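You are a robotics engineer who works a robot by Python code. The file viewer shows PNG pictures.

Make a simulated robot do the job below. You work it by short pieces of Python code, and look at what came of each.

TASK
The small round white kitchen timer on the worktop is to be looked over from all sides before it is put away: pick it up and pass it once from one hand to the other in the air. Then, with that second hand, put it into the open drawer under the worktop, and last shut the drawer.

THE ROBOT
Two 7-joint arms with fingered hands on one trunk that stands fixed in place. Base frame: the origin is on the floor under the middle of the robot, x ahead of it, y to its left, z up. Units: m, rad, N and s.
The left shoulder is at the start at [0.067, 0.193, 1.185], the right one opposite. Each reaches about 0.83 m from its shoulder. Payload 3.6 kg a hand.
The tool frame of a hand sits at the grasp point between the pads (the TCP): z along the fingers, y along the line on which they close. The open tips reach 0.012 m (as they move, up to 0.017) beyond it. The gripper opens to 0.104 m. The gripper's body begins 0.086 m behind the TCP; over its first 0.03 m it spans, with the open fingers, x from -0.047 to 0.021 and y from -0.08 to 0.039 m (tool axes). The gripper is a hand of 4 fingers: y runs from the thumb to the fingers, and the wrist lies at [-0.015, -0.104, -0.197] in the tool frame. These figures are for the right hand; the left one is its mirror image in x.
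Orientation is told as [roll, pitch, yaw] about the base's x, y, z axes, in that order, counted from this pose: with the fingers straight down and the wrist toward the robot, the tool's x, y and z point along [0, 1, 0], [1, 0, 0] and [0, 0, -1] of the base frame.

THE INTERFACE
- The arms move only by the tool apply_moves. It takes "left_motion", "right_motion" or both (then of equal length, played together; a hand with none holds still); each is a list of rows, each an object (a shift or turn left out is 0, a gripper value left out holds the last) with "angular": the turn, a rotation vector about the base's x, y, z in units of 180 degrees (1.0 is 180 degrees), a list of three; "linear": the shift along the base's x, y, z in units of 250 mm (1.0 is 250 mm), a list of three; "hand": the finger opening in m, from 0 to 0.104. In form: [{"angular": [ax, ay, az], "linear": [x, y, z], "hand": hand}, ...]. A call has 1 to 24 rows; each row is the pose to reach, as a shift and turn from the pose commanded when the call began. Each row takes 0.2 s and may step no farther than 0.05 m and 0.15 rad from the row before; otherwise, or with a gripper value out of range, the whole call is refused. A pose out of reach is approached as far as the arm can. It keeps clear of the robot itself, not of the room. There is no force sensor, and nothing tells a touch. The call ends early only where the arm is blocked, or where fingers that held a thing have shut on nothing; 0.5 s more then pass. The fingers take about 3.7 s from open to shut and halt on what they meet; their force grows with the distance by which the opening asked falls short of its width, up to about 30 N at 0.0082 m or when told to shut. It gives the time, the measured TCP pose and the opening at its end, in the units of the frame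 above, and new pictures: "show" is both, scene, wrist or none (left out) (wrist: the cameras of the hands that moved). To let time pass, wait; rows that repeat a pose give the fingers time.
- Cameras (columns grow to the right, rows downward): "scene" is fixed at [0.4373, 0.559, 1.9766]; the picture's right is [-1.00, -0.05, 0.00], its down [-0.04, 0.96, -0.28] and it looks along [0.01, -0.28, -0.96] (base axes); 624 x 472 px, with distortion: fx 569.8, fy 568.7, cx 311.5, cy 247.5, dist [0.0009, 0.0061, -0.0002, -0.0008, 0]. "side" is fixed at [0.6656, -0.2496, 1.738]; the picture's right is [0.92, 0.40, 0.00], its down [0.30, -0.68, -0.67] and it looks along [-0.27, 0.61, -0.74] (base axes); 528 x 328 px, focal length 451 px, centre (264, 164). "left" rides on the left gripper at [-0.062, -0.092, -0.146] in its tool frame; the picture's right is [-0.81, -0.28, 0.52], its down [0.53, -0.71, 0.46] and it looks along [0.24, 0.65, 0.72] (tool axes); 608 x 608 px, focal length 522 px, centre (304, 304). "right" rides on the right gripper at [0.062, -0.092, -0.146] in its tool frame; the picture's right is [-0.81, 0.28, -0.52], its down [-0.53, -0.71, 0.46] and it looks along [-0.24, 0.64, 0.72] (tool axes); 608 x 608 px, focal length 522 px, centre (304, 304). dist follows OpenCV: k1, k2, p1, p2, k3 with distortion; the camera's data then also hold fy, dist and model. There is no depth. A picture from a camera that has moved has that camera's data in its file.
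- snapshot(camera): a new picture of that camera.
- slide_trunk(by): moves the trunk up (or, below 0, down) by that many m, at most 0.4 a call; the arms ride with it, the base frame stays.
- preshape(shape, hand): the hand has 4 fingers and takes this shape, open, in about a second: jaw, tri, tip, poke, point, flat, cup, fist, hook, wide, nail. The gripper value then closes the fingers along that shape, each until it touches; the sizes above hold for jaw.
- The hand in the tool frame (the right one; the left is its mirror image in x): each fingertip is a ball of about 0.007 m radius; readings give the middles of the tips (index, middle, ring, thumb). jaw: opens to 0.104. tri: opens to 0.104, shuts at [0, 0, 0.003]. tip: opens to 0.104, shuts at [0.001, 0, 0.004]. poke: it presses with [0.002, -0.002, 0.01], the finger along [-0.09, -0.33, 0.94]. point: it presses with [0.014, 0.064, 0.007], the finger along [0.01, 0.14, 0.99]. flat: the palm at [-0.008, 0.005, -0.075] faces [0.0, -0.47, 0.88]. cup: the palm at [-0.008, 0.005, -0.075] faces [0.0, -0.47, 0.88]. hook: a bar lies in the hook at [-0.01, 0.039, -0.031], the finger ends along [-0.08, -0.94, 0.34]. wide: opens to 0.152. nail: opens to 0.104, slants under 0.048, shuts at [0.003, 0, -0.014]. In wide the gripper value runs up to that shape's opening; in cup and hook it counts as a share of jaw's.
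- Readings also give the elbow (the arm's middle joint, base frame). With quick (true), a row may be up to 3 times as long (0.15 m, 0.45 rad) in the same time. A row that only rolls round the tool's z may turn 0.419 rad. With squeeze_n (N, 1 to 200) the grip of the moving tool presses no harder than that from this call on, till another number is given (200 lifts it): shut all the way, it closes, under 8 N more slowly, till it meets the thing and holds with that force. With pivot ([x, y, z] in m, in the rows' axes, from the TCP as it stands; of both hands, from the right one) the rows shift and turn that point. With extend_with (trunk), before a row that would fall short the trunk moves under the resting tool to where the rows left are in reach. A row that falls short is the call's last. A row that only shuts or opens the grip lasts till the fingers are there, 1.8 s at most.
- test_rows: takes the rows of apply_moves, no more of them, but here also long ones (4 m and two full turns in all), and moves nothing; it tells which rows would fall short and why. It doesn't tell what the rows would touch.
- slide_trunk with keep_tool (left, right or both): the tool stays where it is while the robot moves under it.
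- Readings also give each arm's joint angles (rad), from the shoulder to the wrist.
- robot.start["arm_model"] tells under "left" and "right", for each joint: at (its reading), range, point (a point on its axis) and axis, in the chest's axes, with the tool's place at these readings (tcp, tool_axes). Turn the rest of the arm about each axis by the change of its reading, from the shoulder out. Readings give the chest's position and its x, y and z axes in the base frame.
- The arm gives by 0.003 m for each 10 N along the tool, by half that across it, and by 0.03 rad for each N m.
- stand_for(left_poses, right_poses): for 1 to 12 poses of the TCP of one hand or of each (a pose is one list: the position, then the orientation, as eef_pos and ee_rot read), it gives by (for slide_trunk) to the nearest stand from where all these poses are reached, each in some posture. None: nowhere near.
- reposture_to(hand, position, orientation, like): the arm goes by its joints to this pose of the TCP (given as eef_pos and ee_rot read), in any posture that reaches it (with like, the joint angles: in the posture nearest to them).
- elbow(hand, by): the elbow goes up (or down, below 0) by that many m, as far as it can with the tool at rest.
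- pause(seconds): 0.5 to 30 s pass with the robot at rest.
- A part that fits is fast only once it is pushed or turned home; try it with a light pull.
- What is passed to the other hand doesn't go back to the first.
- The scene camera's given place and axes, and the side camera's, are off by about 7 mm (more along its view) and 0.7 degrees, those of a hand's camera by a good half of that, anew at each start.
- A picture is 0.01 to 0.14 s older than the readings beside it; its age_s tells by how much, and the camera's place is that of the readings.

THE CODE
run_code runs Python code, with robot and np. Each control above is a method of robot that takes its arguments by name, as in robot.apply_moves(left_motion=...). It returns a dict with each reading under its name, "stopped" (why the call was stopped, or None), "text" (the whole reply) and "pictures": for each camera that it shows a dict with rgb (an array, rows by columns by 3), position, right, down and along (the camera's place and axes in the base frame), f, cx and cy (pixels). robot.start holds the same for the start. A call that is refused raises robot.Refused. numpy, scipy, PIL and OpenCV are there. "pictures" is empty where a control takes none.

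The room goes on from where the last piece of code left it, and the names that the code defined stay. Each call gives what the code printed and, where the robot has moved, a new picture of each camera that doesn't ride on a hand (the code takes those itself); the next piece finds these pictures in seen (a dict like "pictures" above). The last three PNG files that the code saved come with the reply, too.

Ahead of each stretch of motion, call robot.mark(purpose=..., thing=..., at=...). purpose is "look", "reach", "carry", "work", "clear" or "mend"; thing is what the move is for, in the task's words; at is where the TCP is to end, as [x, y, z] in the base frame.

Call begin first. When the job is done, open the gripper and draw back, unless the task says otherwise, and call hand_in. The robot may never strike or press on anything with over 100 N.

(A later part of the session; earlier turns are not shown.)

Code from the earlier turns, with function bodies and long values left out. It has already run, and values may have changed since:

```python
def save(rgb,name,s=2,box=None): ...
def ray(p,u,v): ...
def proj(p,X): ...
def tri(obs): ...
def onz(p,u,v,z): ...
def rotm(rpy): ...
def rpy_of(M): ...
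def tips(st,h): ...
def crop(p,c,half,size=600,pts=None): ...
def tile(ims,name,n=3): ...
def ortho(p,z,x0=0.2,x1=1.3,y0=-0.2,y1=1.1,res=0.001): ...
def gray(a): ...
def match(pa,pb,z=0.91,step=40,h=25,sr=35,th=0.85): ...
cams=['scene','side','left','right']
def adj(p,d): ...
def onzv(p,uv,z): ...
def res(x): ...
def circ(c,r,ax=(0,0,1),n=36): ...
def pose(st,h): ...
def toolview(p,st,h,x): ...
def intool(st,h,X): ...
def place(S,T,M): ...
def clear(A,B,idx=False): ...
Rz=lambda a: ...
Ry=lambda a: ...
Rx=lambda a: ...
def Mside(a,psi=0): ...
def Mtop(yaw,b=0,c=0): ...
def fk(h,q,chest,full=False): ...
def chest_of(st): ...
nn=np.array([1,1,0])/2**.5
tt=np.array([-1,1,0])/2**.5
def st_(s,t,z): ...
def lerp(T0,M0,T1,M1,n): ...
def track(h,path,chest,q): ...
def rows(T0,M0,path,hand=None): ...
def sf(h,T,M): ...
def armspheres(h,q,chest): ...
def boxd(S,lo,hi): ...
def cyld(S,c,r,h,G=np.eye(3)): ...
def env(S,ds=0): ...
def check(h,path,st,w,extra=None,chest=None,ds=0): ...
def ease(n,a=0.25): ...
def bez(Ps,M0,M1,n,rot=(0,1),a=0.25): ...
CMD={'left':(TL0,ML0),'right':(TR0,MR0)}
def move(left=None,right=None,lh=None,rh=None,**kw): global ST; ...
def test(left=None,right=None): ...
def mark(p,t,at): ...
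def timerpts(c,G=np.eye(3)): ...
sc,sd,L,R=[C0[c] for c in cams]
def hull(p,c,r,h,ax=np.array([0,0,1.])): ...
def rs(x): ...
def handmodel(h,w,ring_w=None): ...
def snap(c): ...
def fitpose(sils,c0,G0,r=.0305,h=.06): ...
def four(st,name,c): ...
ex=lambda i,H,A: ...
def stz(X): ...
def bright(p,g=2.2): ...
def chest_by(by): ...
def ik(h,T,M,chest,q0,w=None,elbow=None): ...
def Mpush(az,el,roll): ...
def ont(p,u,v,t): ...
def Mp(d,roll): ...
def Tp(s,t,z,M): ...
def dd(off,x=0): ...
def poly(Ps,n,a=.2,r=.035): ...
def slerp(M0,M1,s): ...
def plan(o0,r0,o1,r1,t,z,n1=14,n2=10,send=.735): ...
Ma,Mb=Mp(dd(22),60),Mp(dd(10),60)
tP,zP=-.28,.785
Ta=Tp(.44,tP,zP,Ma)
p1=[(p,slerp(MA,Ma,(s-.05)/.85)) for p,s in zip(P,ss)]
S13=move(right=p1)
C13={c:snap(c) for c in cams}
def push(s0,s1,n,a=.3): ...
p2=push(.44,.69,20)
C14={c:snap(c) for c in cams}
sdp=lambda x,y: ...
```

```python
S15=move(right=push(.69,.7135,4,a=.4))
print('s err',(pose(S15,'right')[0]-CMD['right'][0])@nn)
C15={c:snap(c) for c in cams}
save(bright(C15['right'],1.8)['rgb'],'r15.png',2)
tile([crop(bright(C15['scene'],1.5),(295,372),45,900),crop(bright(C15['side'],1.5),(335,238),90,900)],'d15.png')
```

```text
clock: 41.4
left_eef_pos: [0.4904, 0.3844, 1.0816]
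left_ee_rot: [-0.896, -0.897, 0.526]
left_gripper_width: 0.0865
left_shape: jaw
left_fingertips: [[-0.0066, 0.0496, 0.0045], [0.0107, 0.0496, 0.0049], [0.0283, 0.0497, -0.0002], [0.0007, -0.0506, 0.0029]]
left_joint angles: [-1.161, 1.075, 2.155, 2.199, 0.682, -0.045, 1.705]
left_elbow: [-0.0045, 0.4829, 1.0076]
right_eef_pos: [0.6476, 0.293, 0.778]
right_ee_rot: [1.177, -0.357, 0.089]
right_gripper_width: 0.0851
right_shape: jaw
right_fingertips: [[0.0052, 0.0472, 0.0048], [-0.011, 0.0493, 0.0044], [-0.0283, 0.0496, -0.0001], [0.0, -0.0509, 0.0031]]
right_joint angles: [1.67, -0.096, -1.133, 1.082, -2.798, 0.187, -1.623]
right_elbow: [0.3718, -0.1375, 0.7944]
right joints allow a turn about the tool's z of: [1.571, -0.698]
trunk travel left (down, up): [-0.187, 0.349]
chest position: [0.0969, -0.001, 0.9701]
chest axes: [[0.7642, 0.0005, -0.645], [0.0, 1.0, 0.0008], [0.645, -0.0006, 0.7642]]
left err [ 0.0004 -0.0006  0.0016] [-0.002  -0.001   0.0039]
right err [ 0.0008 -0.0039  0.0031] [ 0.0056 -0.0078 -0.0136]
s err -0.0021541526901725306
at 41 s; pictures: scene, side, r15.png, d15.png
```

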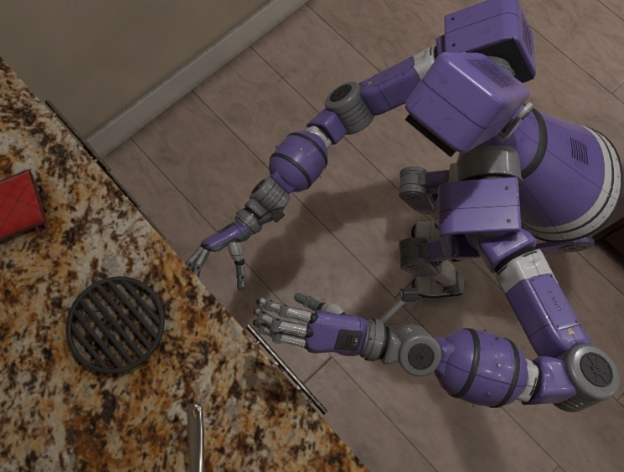

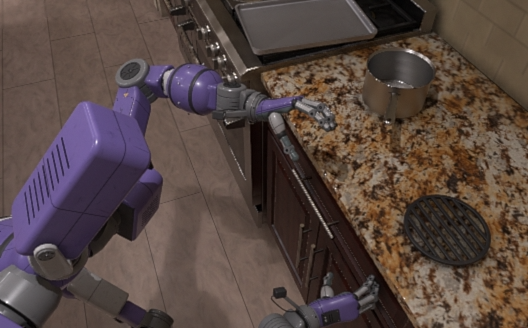

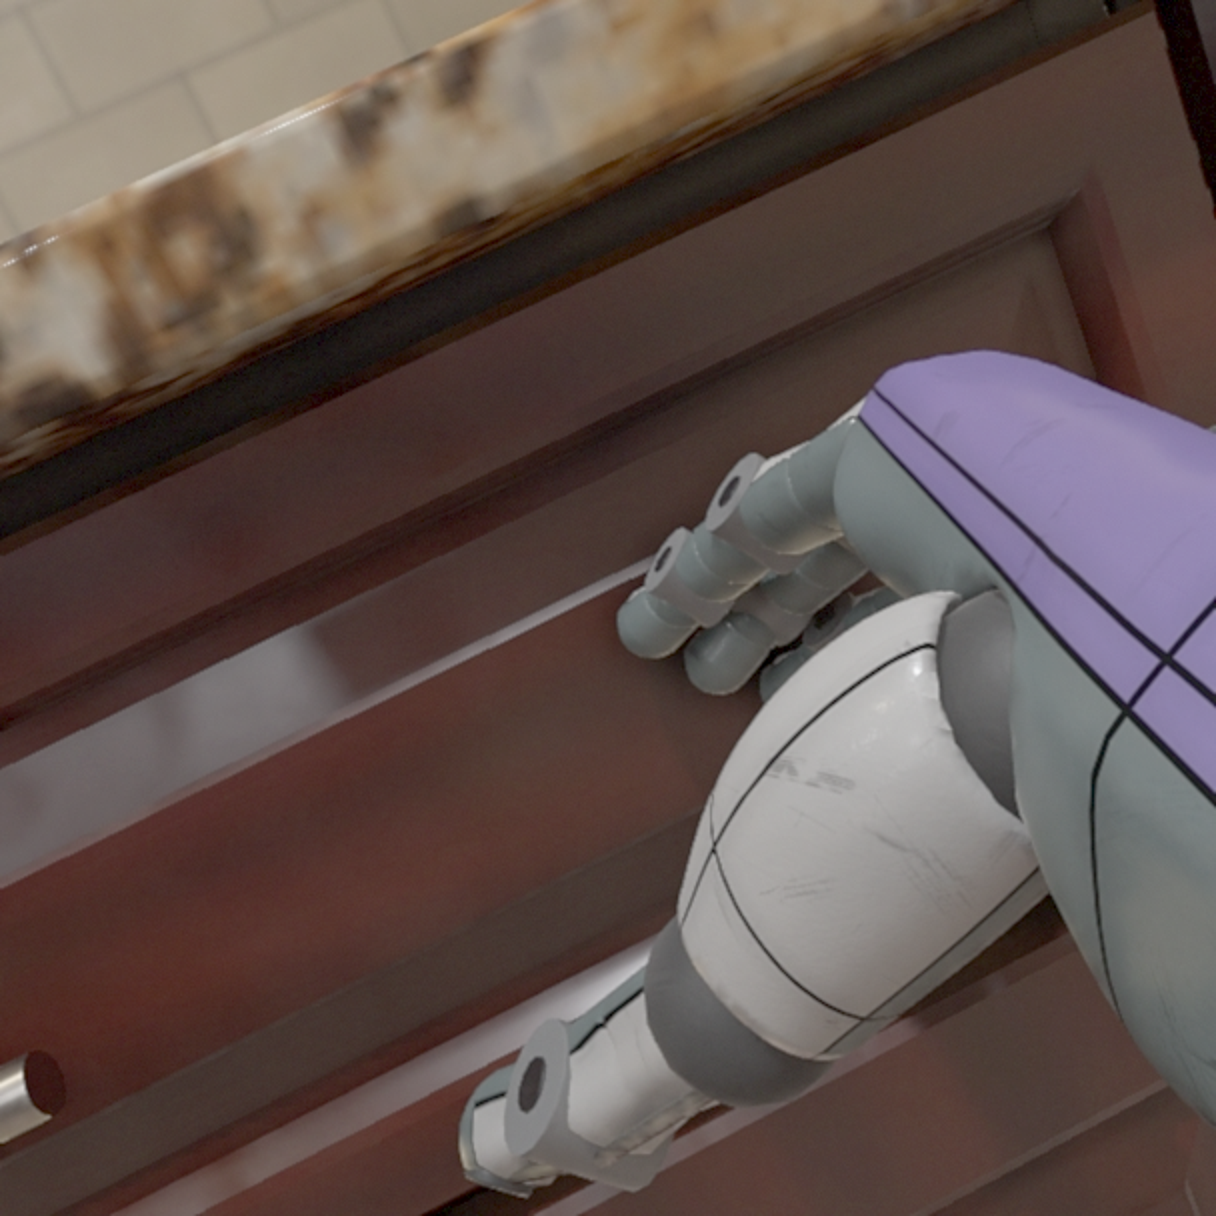

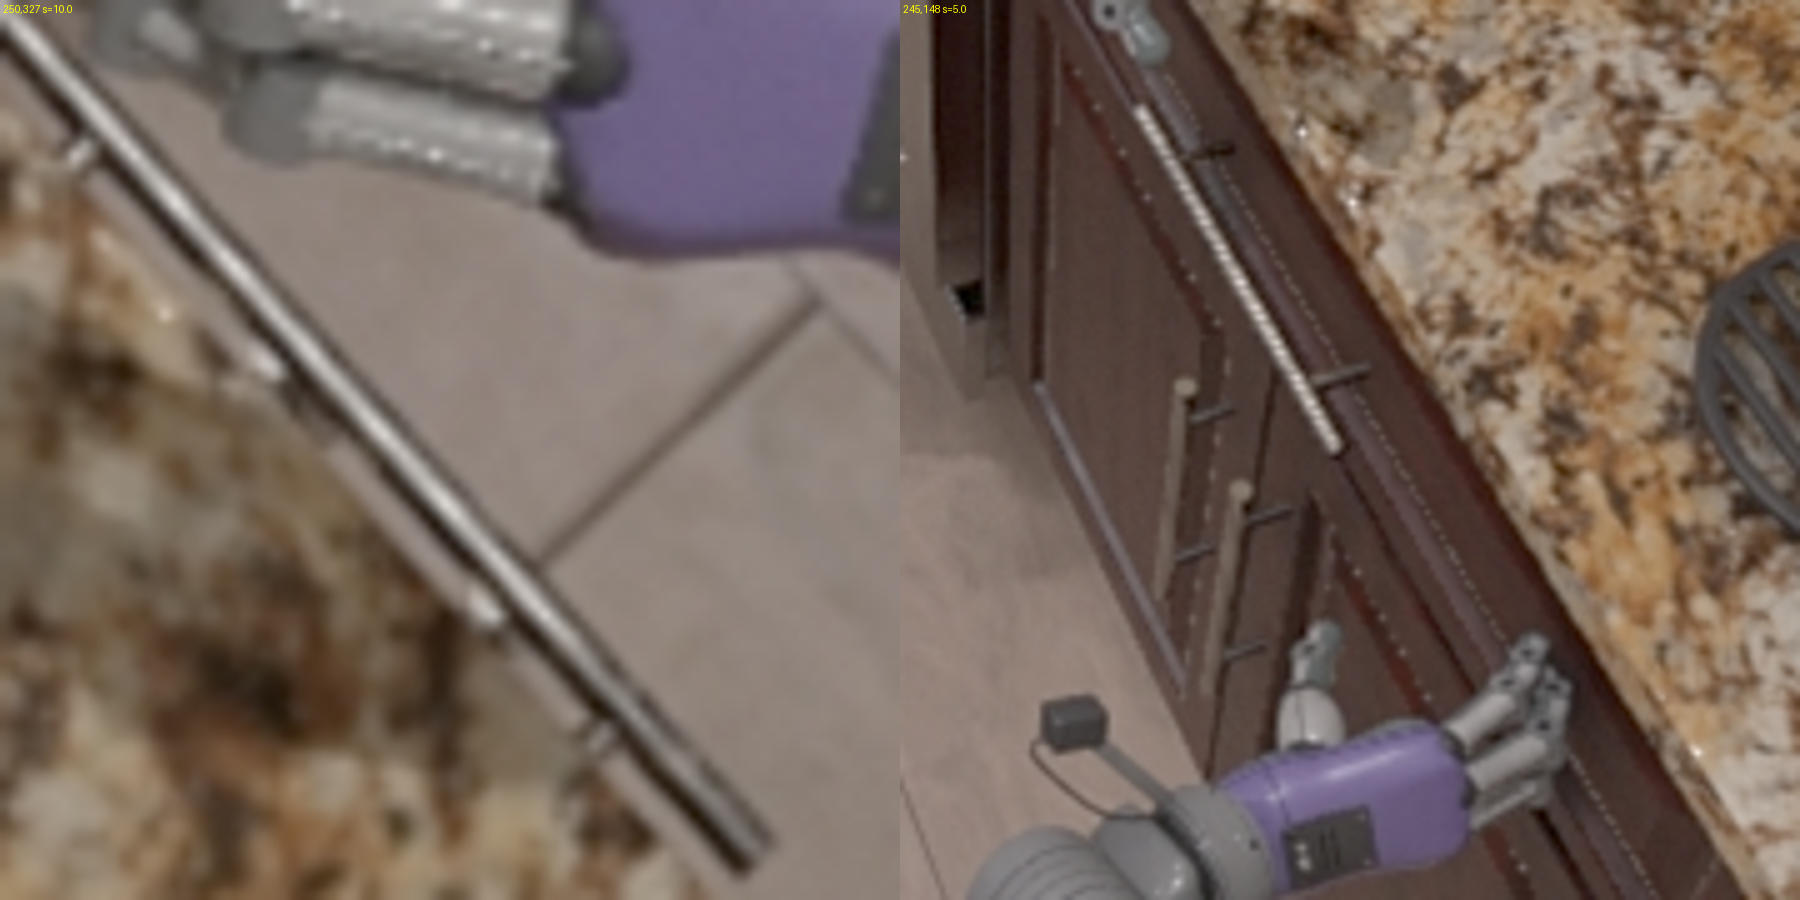

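```python
T,M=CMD['right'];Te=T-nn*.14-tt*.02+[0,0,.02]
pr=bez([T,T-nn*.06,Te],M,M,7,a=.35);test(right=pr)
mark('clear','drawer',Te)
S16=move(right=pr,rh=.104)
C16={c:snap(c) for c in cams}
save(bright(C16['right'],1.8)['rgb'],'r16.png',1.5)
tile([crop(bright(C16['scene'],1.5),(295,372),45,900),crop(bright(C16['side'],1.5),(335,238),90,900)],'d16.png')
print(stz(tri([(sc,250+75.8,327+85.8),sdp(1141,107)])[0]))
```

```text
every row is in reach
right fingertips at the last pose, as now bent (base frame): [[0.604, 0.195, 0.815], [0.612, 0.188, 0.801], [0.618, 0.179, 0.788], [0.514, 0.182, 0.777]]
clock: 43.2
left_eef_pos: [0.4911, 0.385, 1.0811]
left_ee_rot: [-0.896, -0.897, 0.526]
left_gripper_width: 0.0865
left_shape: jaw
left_fingertips: [[-0.0066, 0.0496, 0.0045], [0.0107, 0.0496, 0.0049], [0.0283, 0.0497, -0.0002], [0.0007, -0.0506, 0.0029]]
left_joint angles: [-1.161, 1.075, 2.154, 2.199, 0.682, -0.045, 1.705]
left_elbow: [-0.0045, 0.4829, 1.0076]
right_eef_pos: [0.5607, 0.1846, 0.7955]
right_ee_rot: [1.171, -0.35, 0.098]
right_gripper_width: 0.0965
right_shape: jaw
right_fingertips: [[0.0055, 0.0581, 0.0037], [-0.0111, 0.0601, 0.0041], [-0.0277, 0.0606, 0.0005], [0.0001, -0.0585, 0.0015]]
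right_joint angles: [1.365, 0.25, -0.927, 1.817, -2.731, 0.515, -1.803]
right_elbow: [0.3169, -0.2468, 0.7249]
right joints allow a turn about the tool's z of: [5.411, -2.443]
trunk travel left (down, up): [-0.187, 0.349]
chest position: [0.0955, 0.0006, 0.9703]
chest axes: [[0.7639, 0.0, -0.6453], [0.0, 1.0, 0.0], [0.6453, 0.0, 0.7639]]
left err [0.0011 0.     0.0011] [-0.002  -0.001   0.0039]
right err [-0.0012  0.0009  0.0006] [-0.0007 -0.0014 -0.0066]
[0.6746 0.1005 0.7865]
at 44 s; pictures: scene, side, r16.png, d16.png
```

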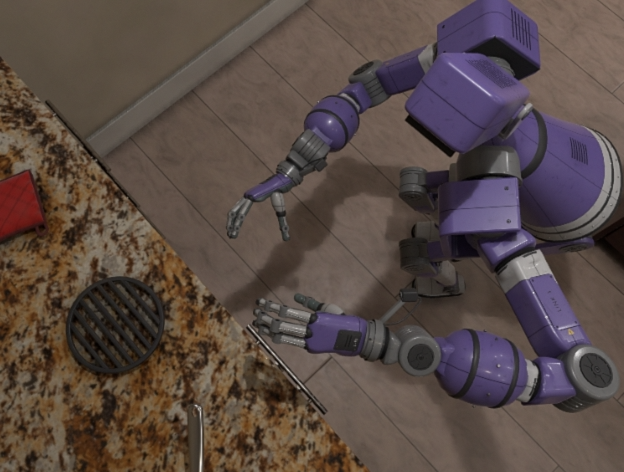

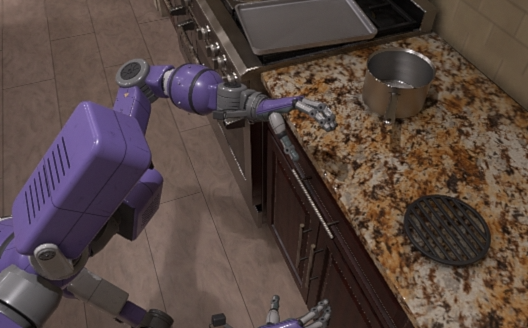

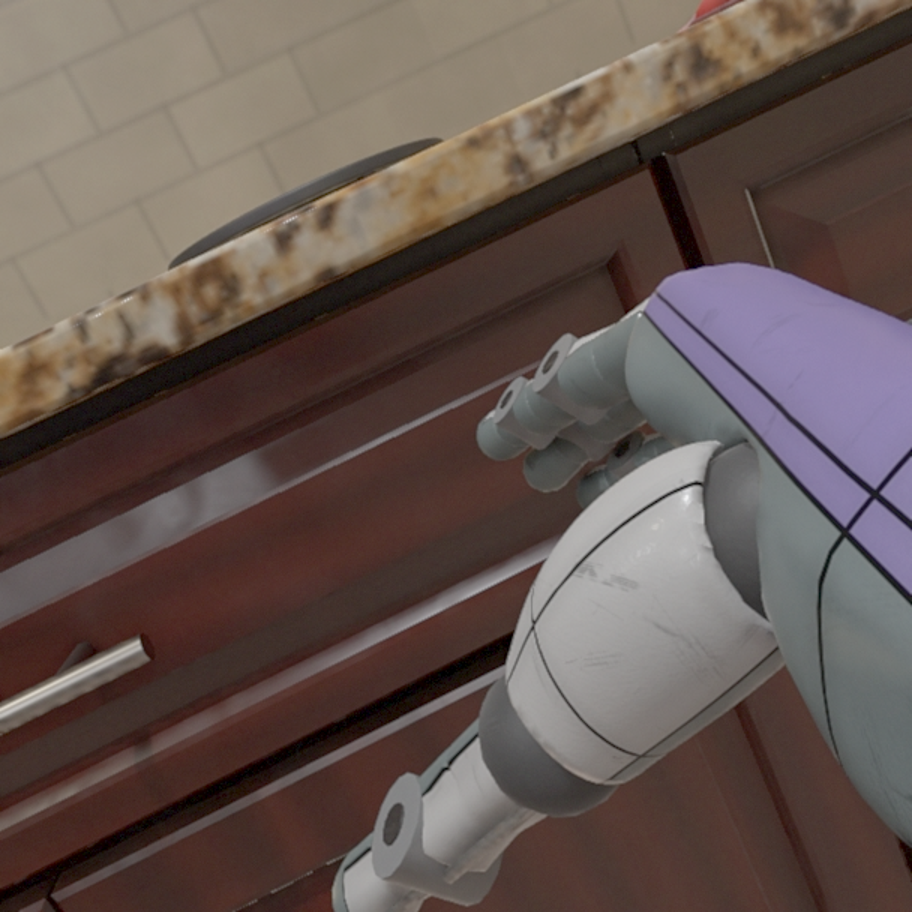

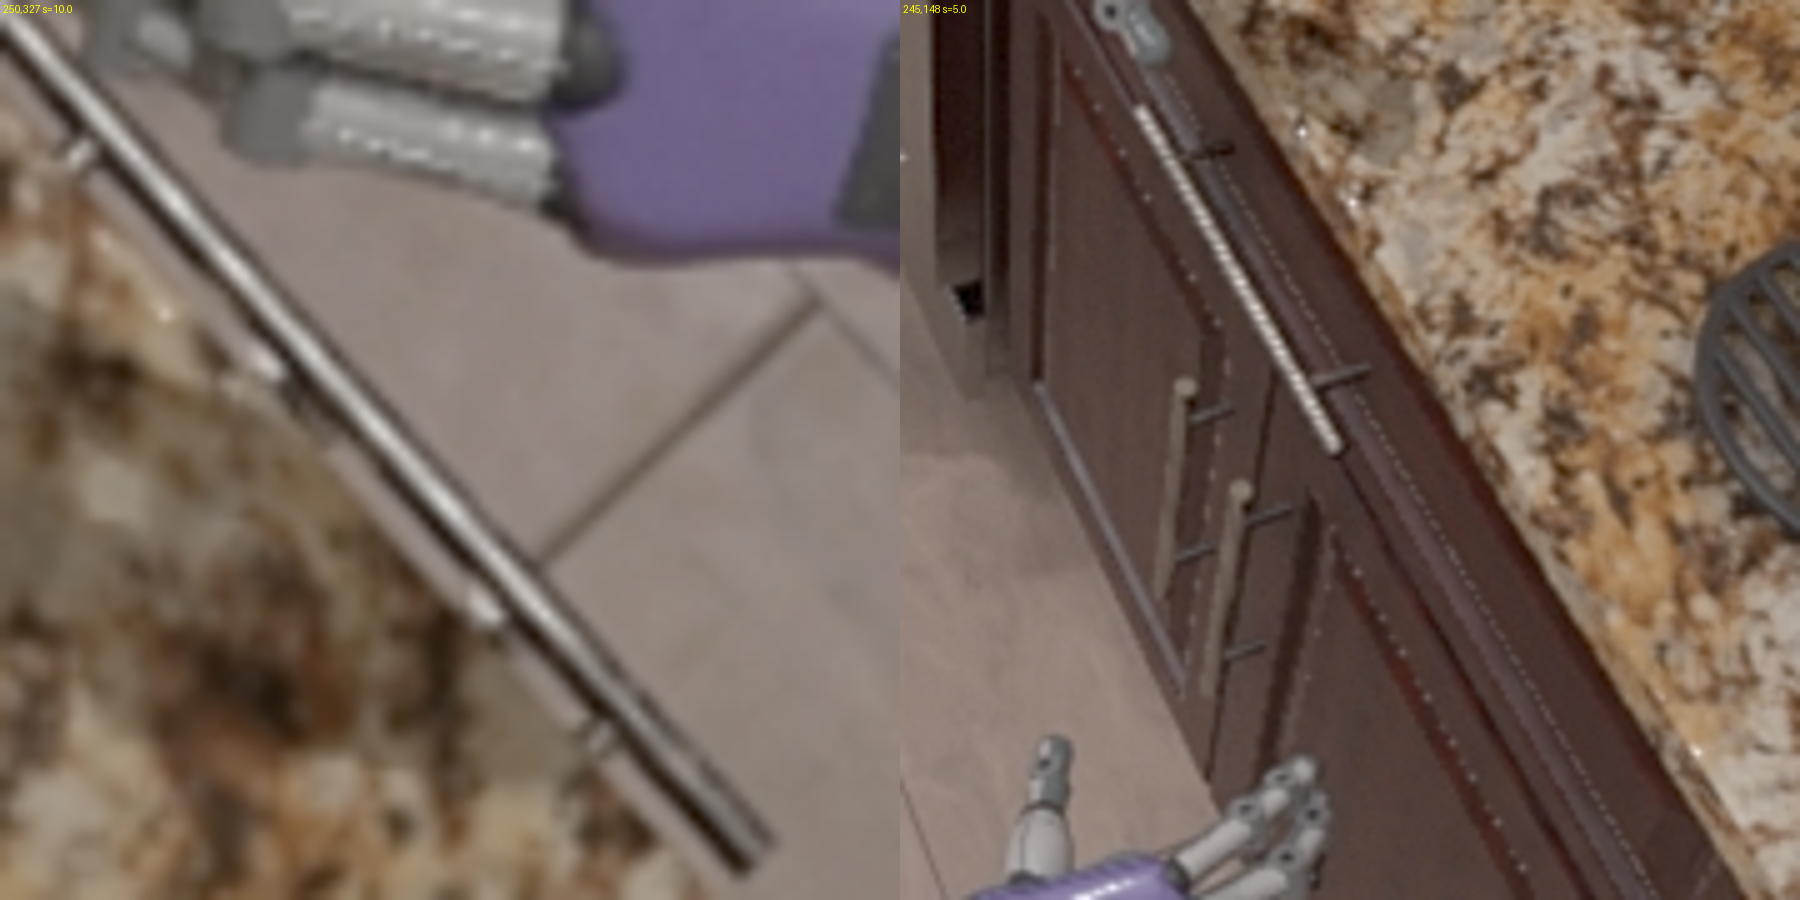

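Request:
hand_in()

```text
Handed in.
```

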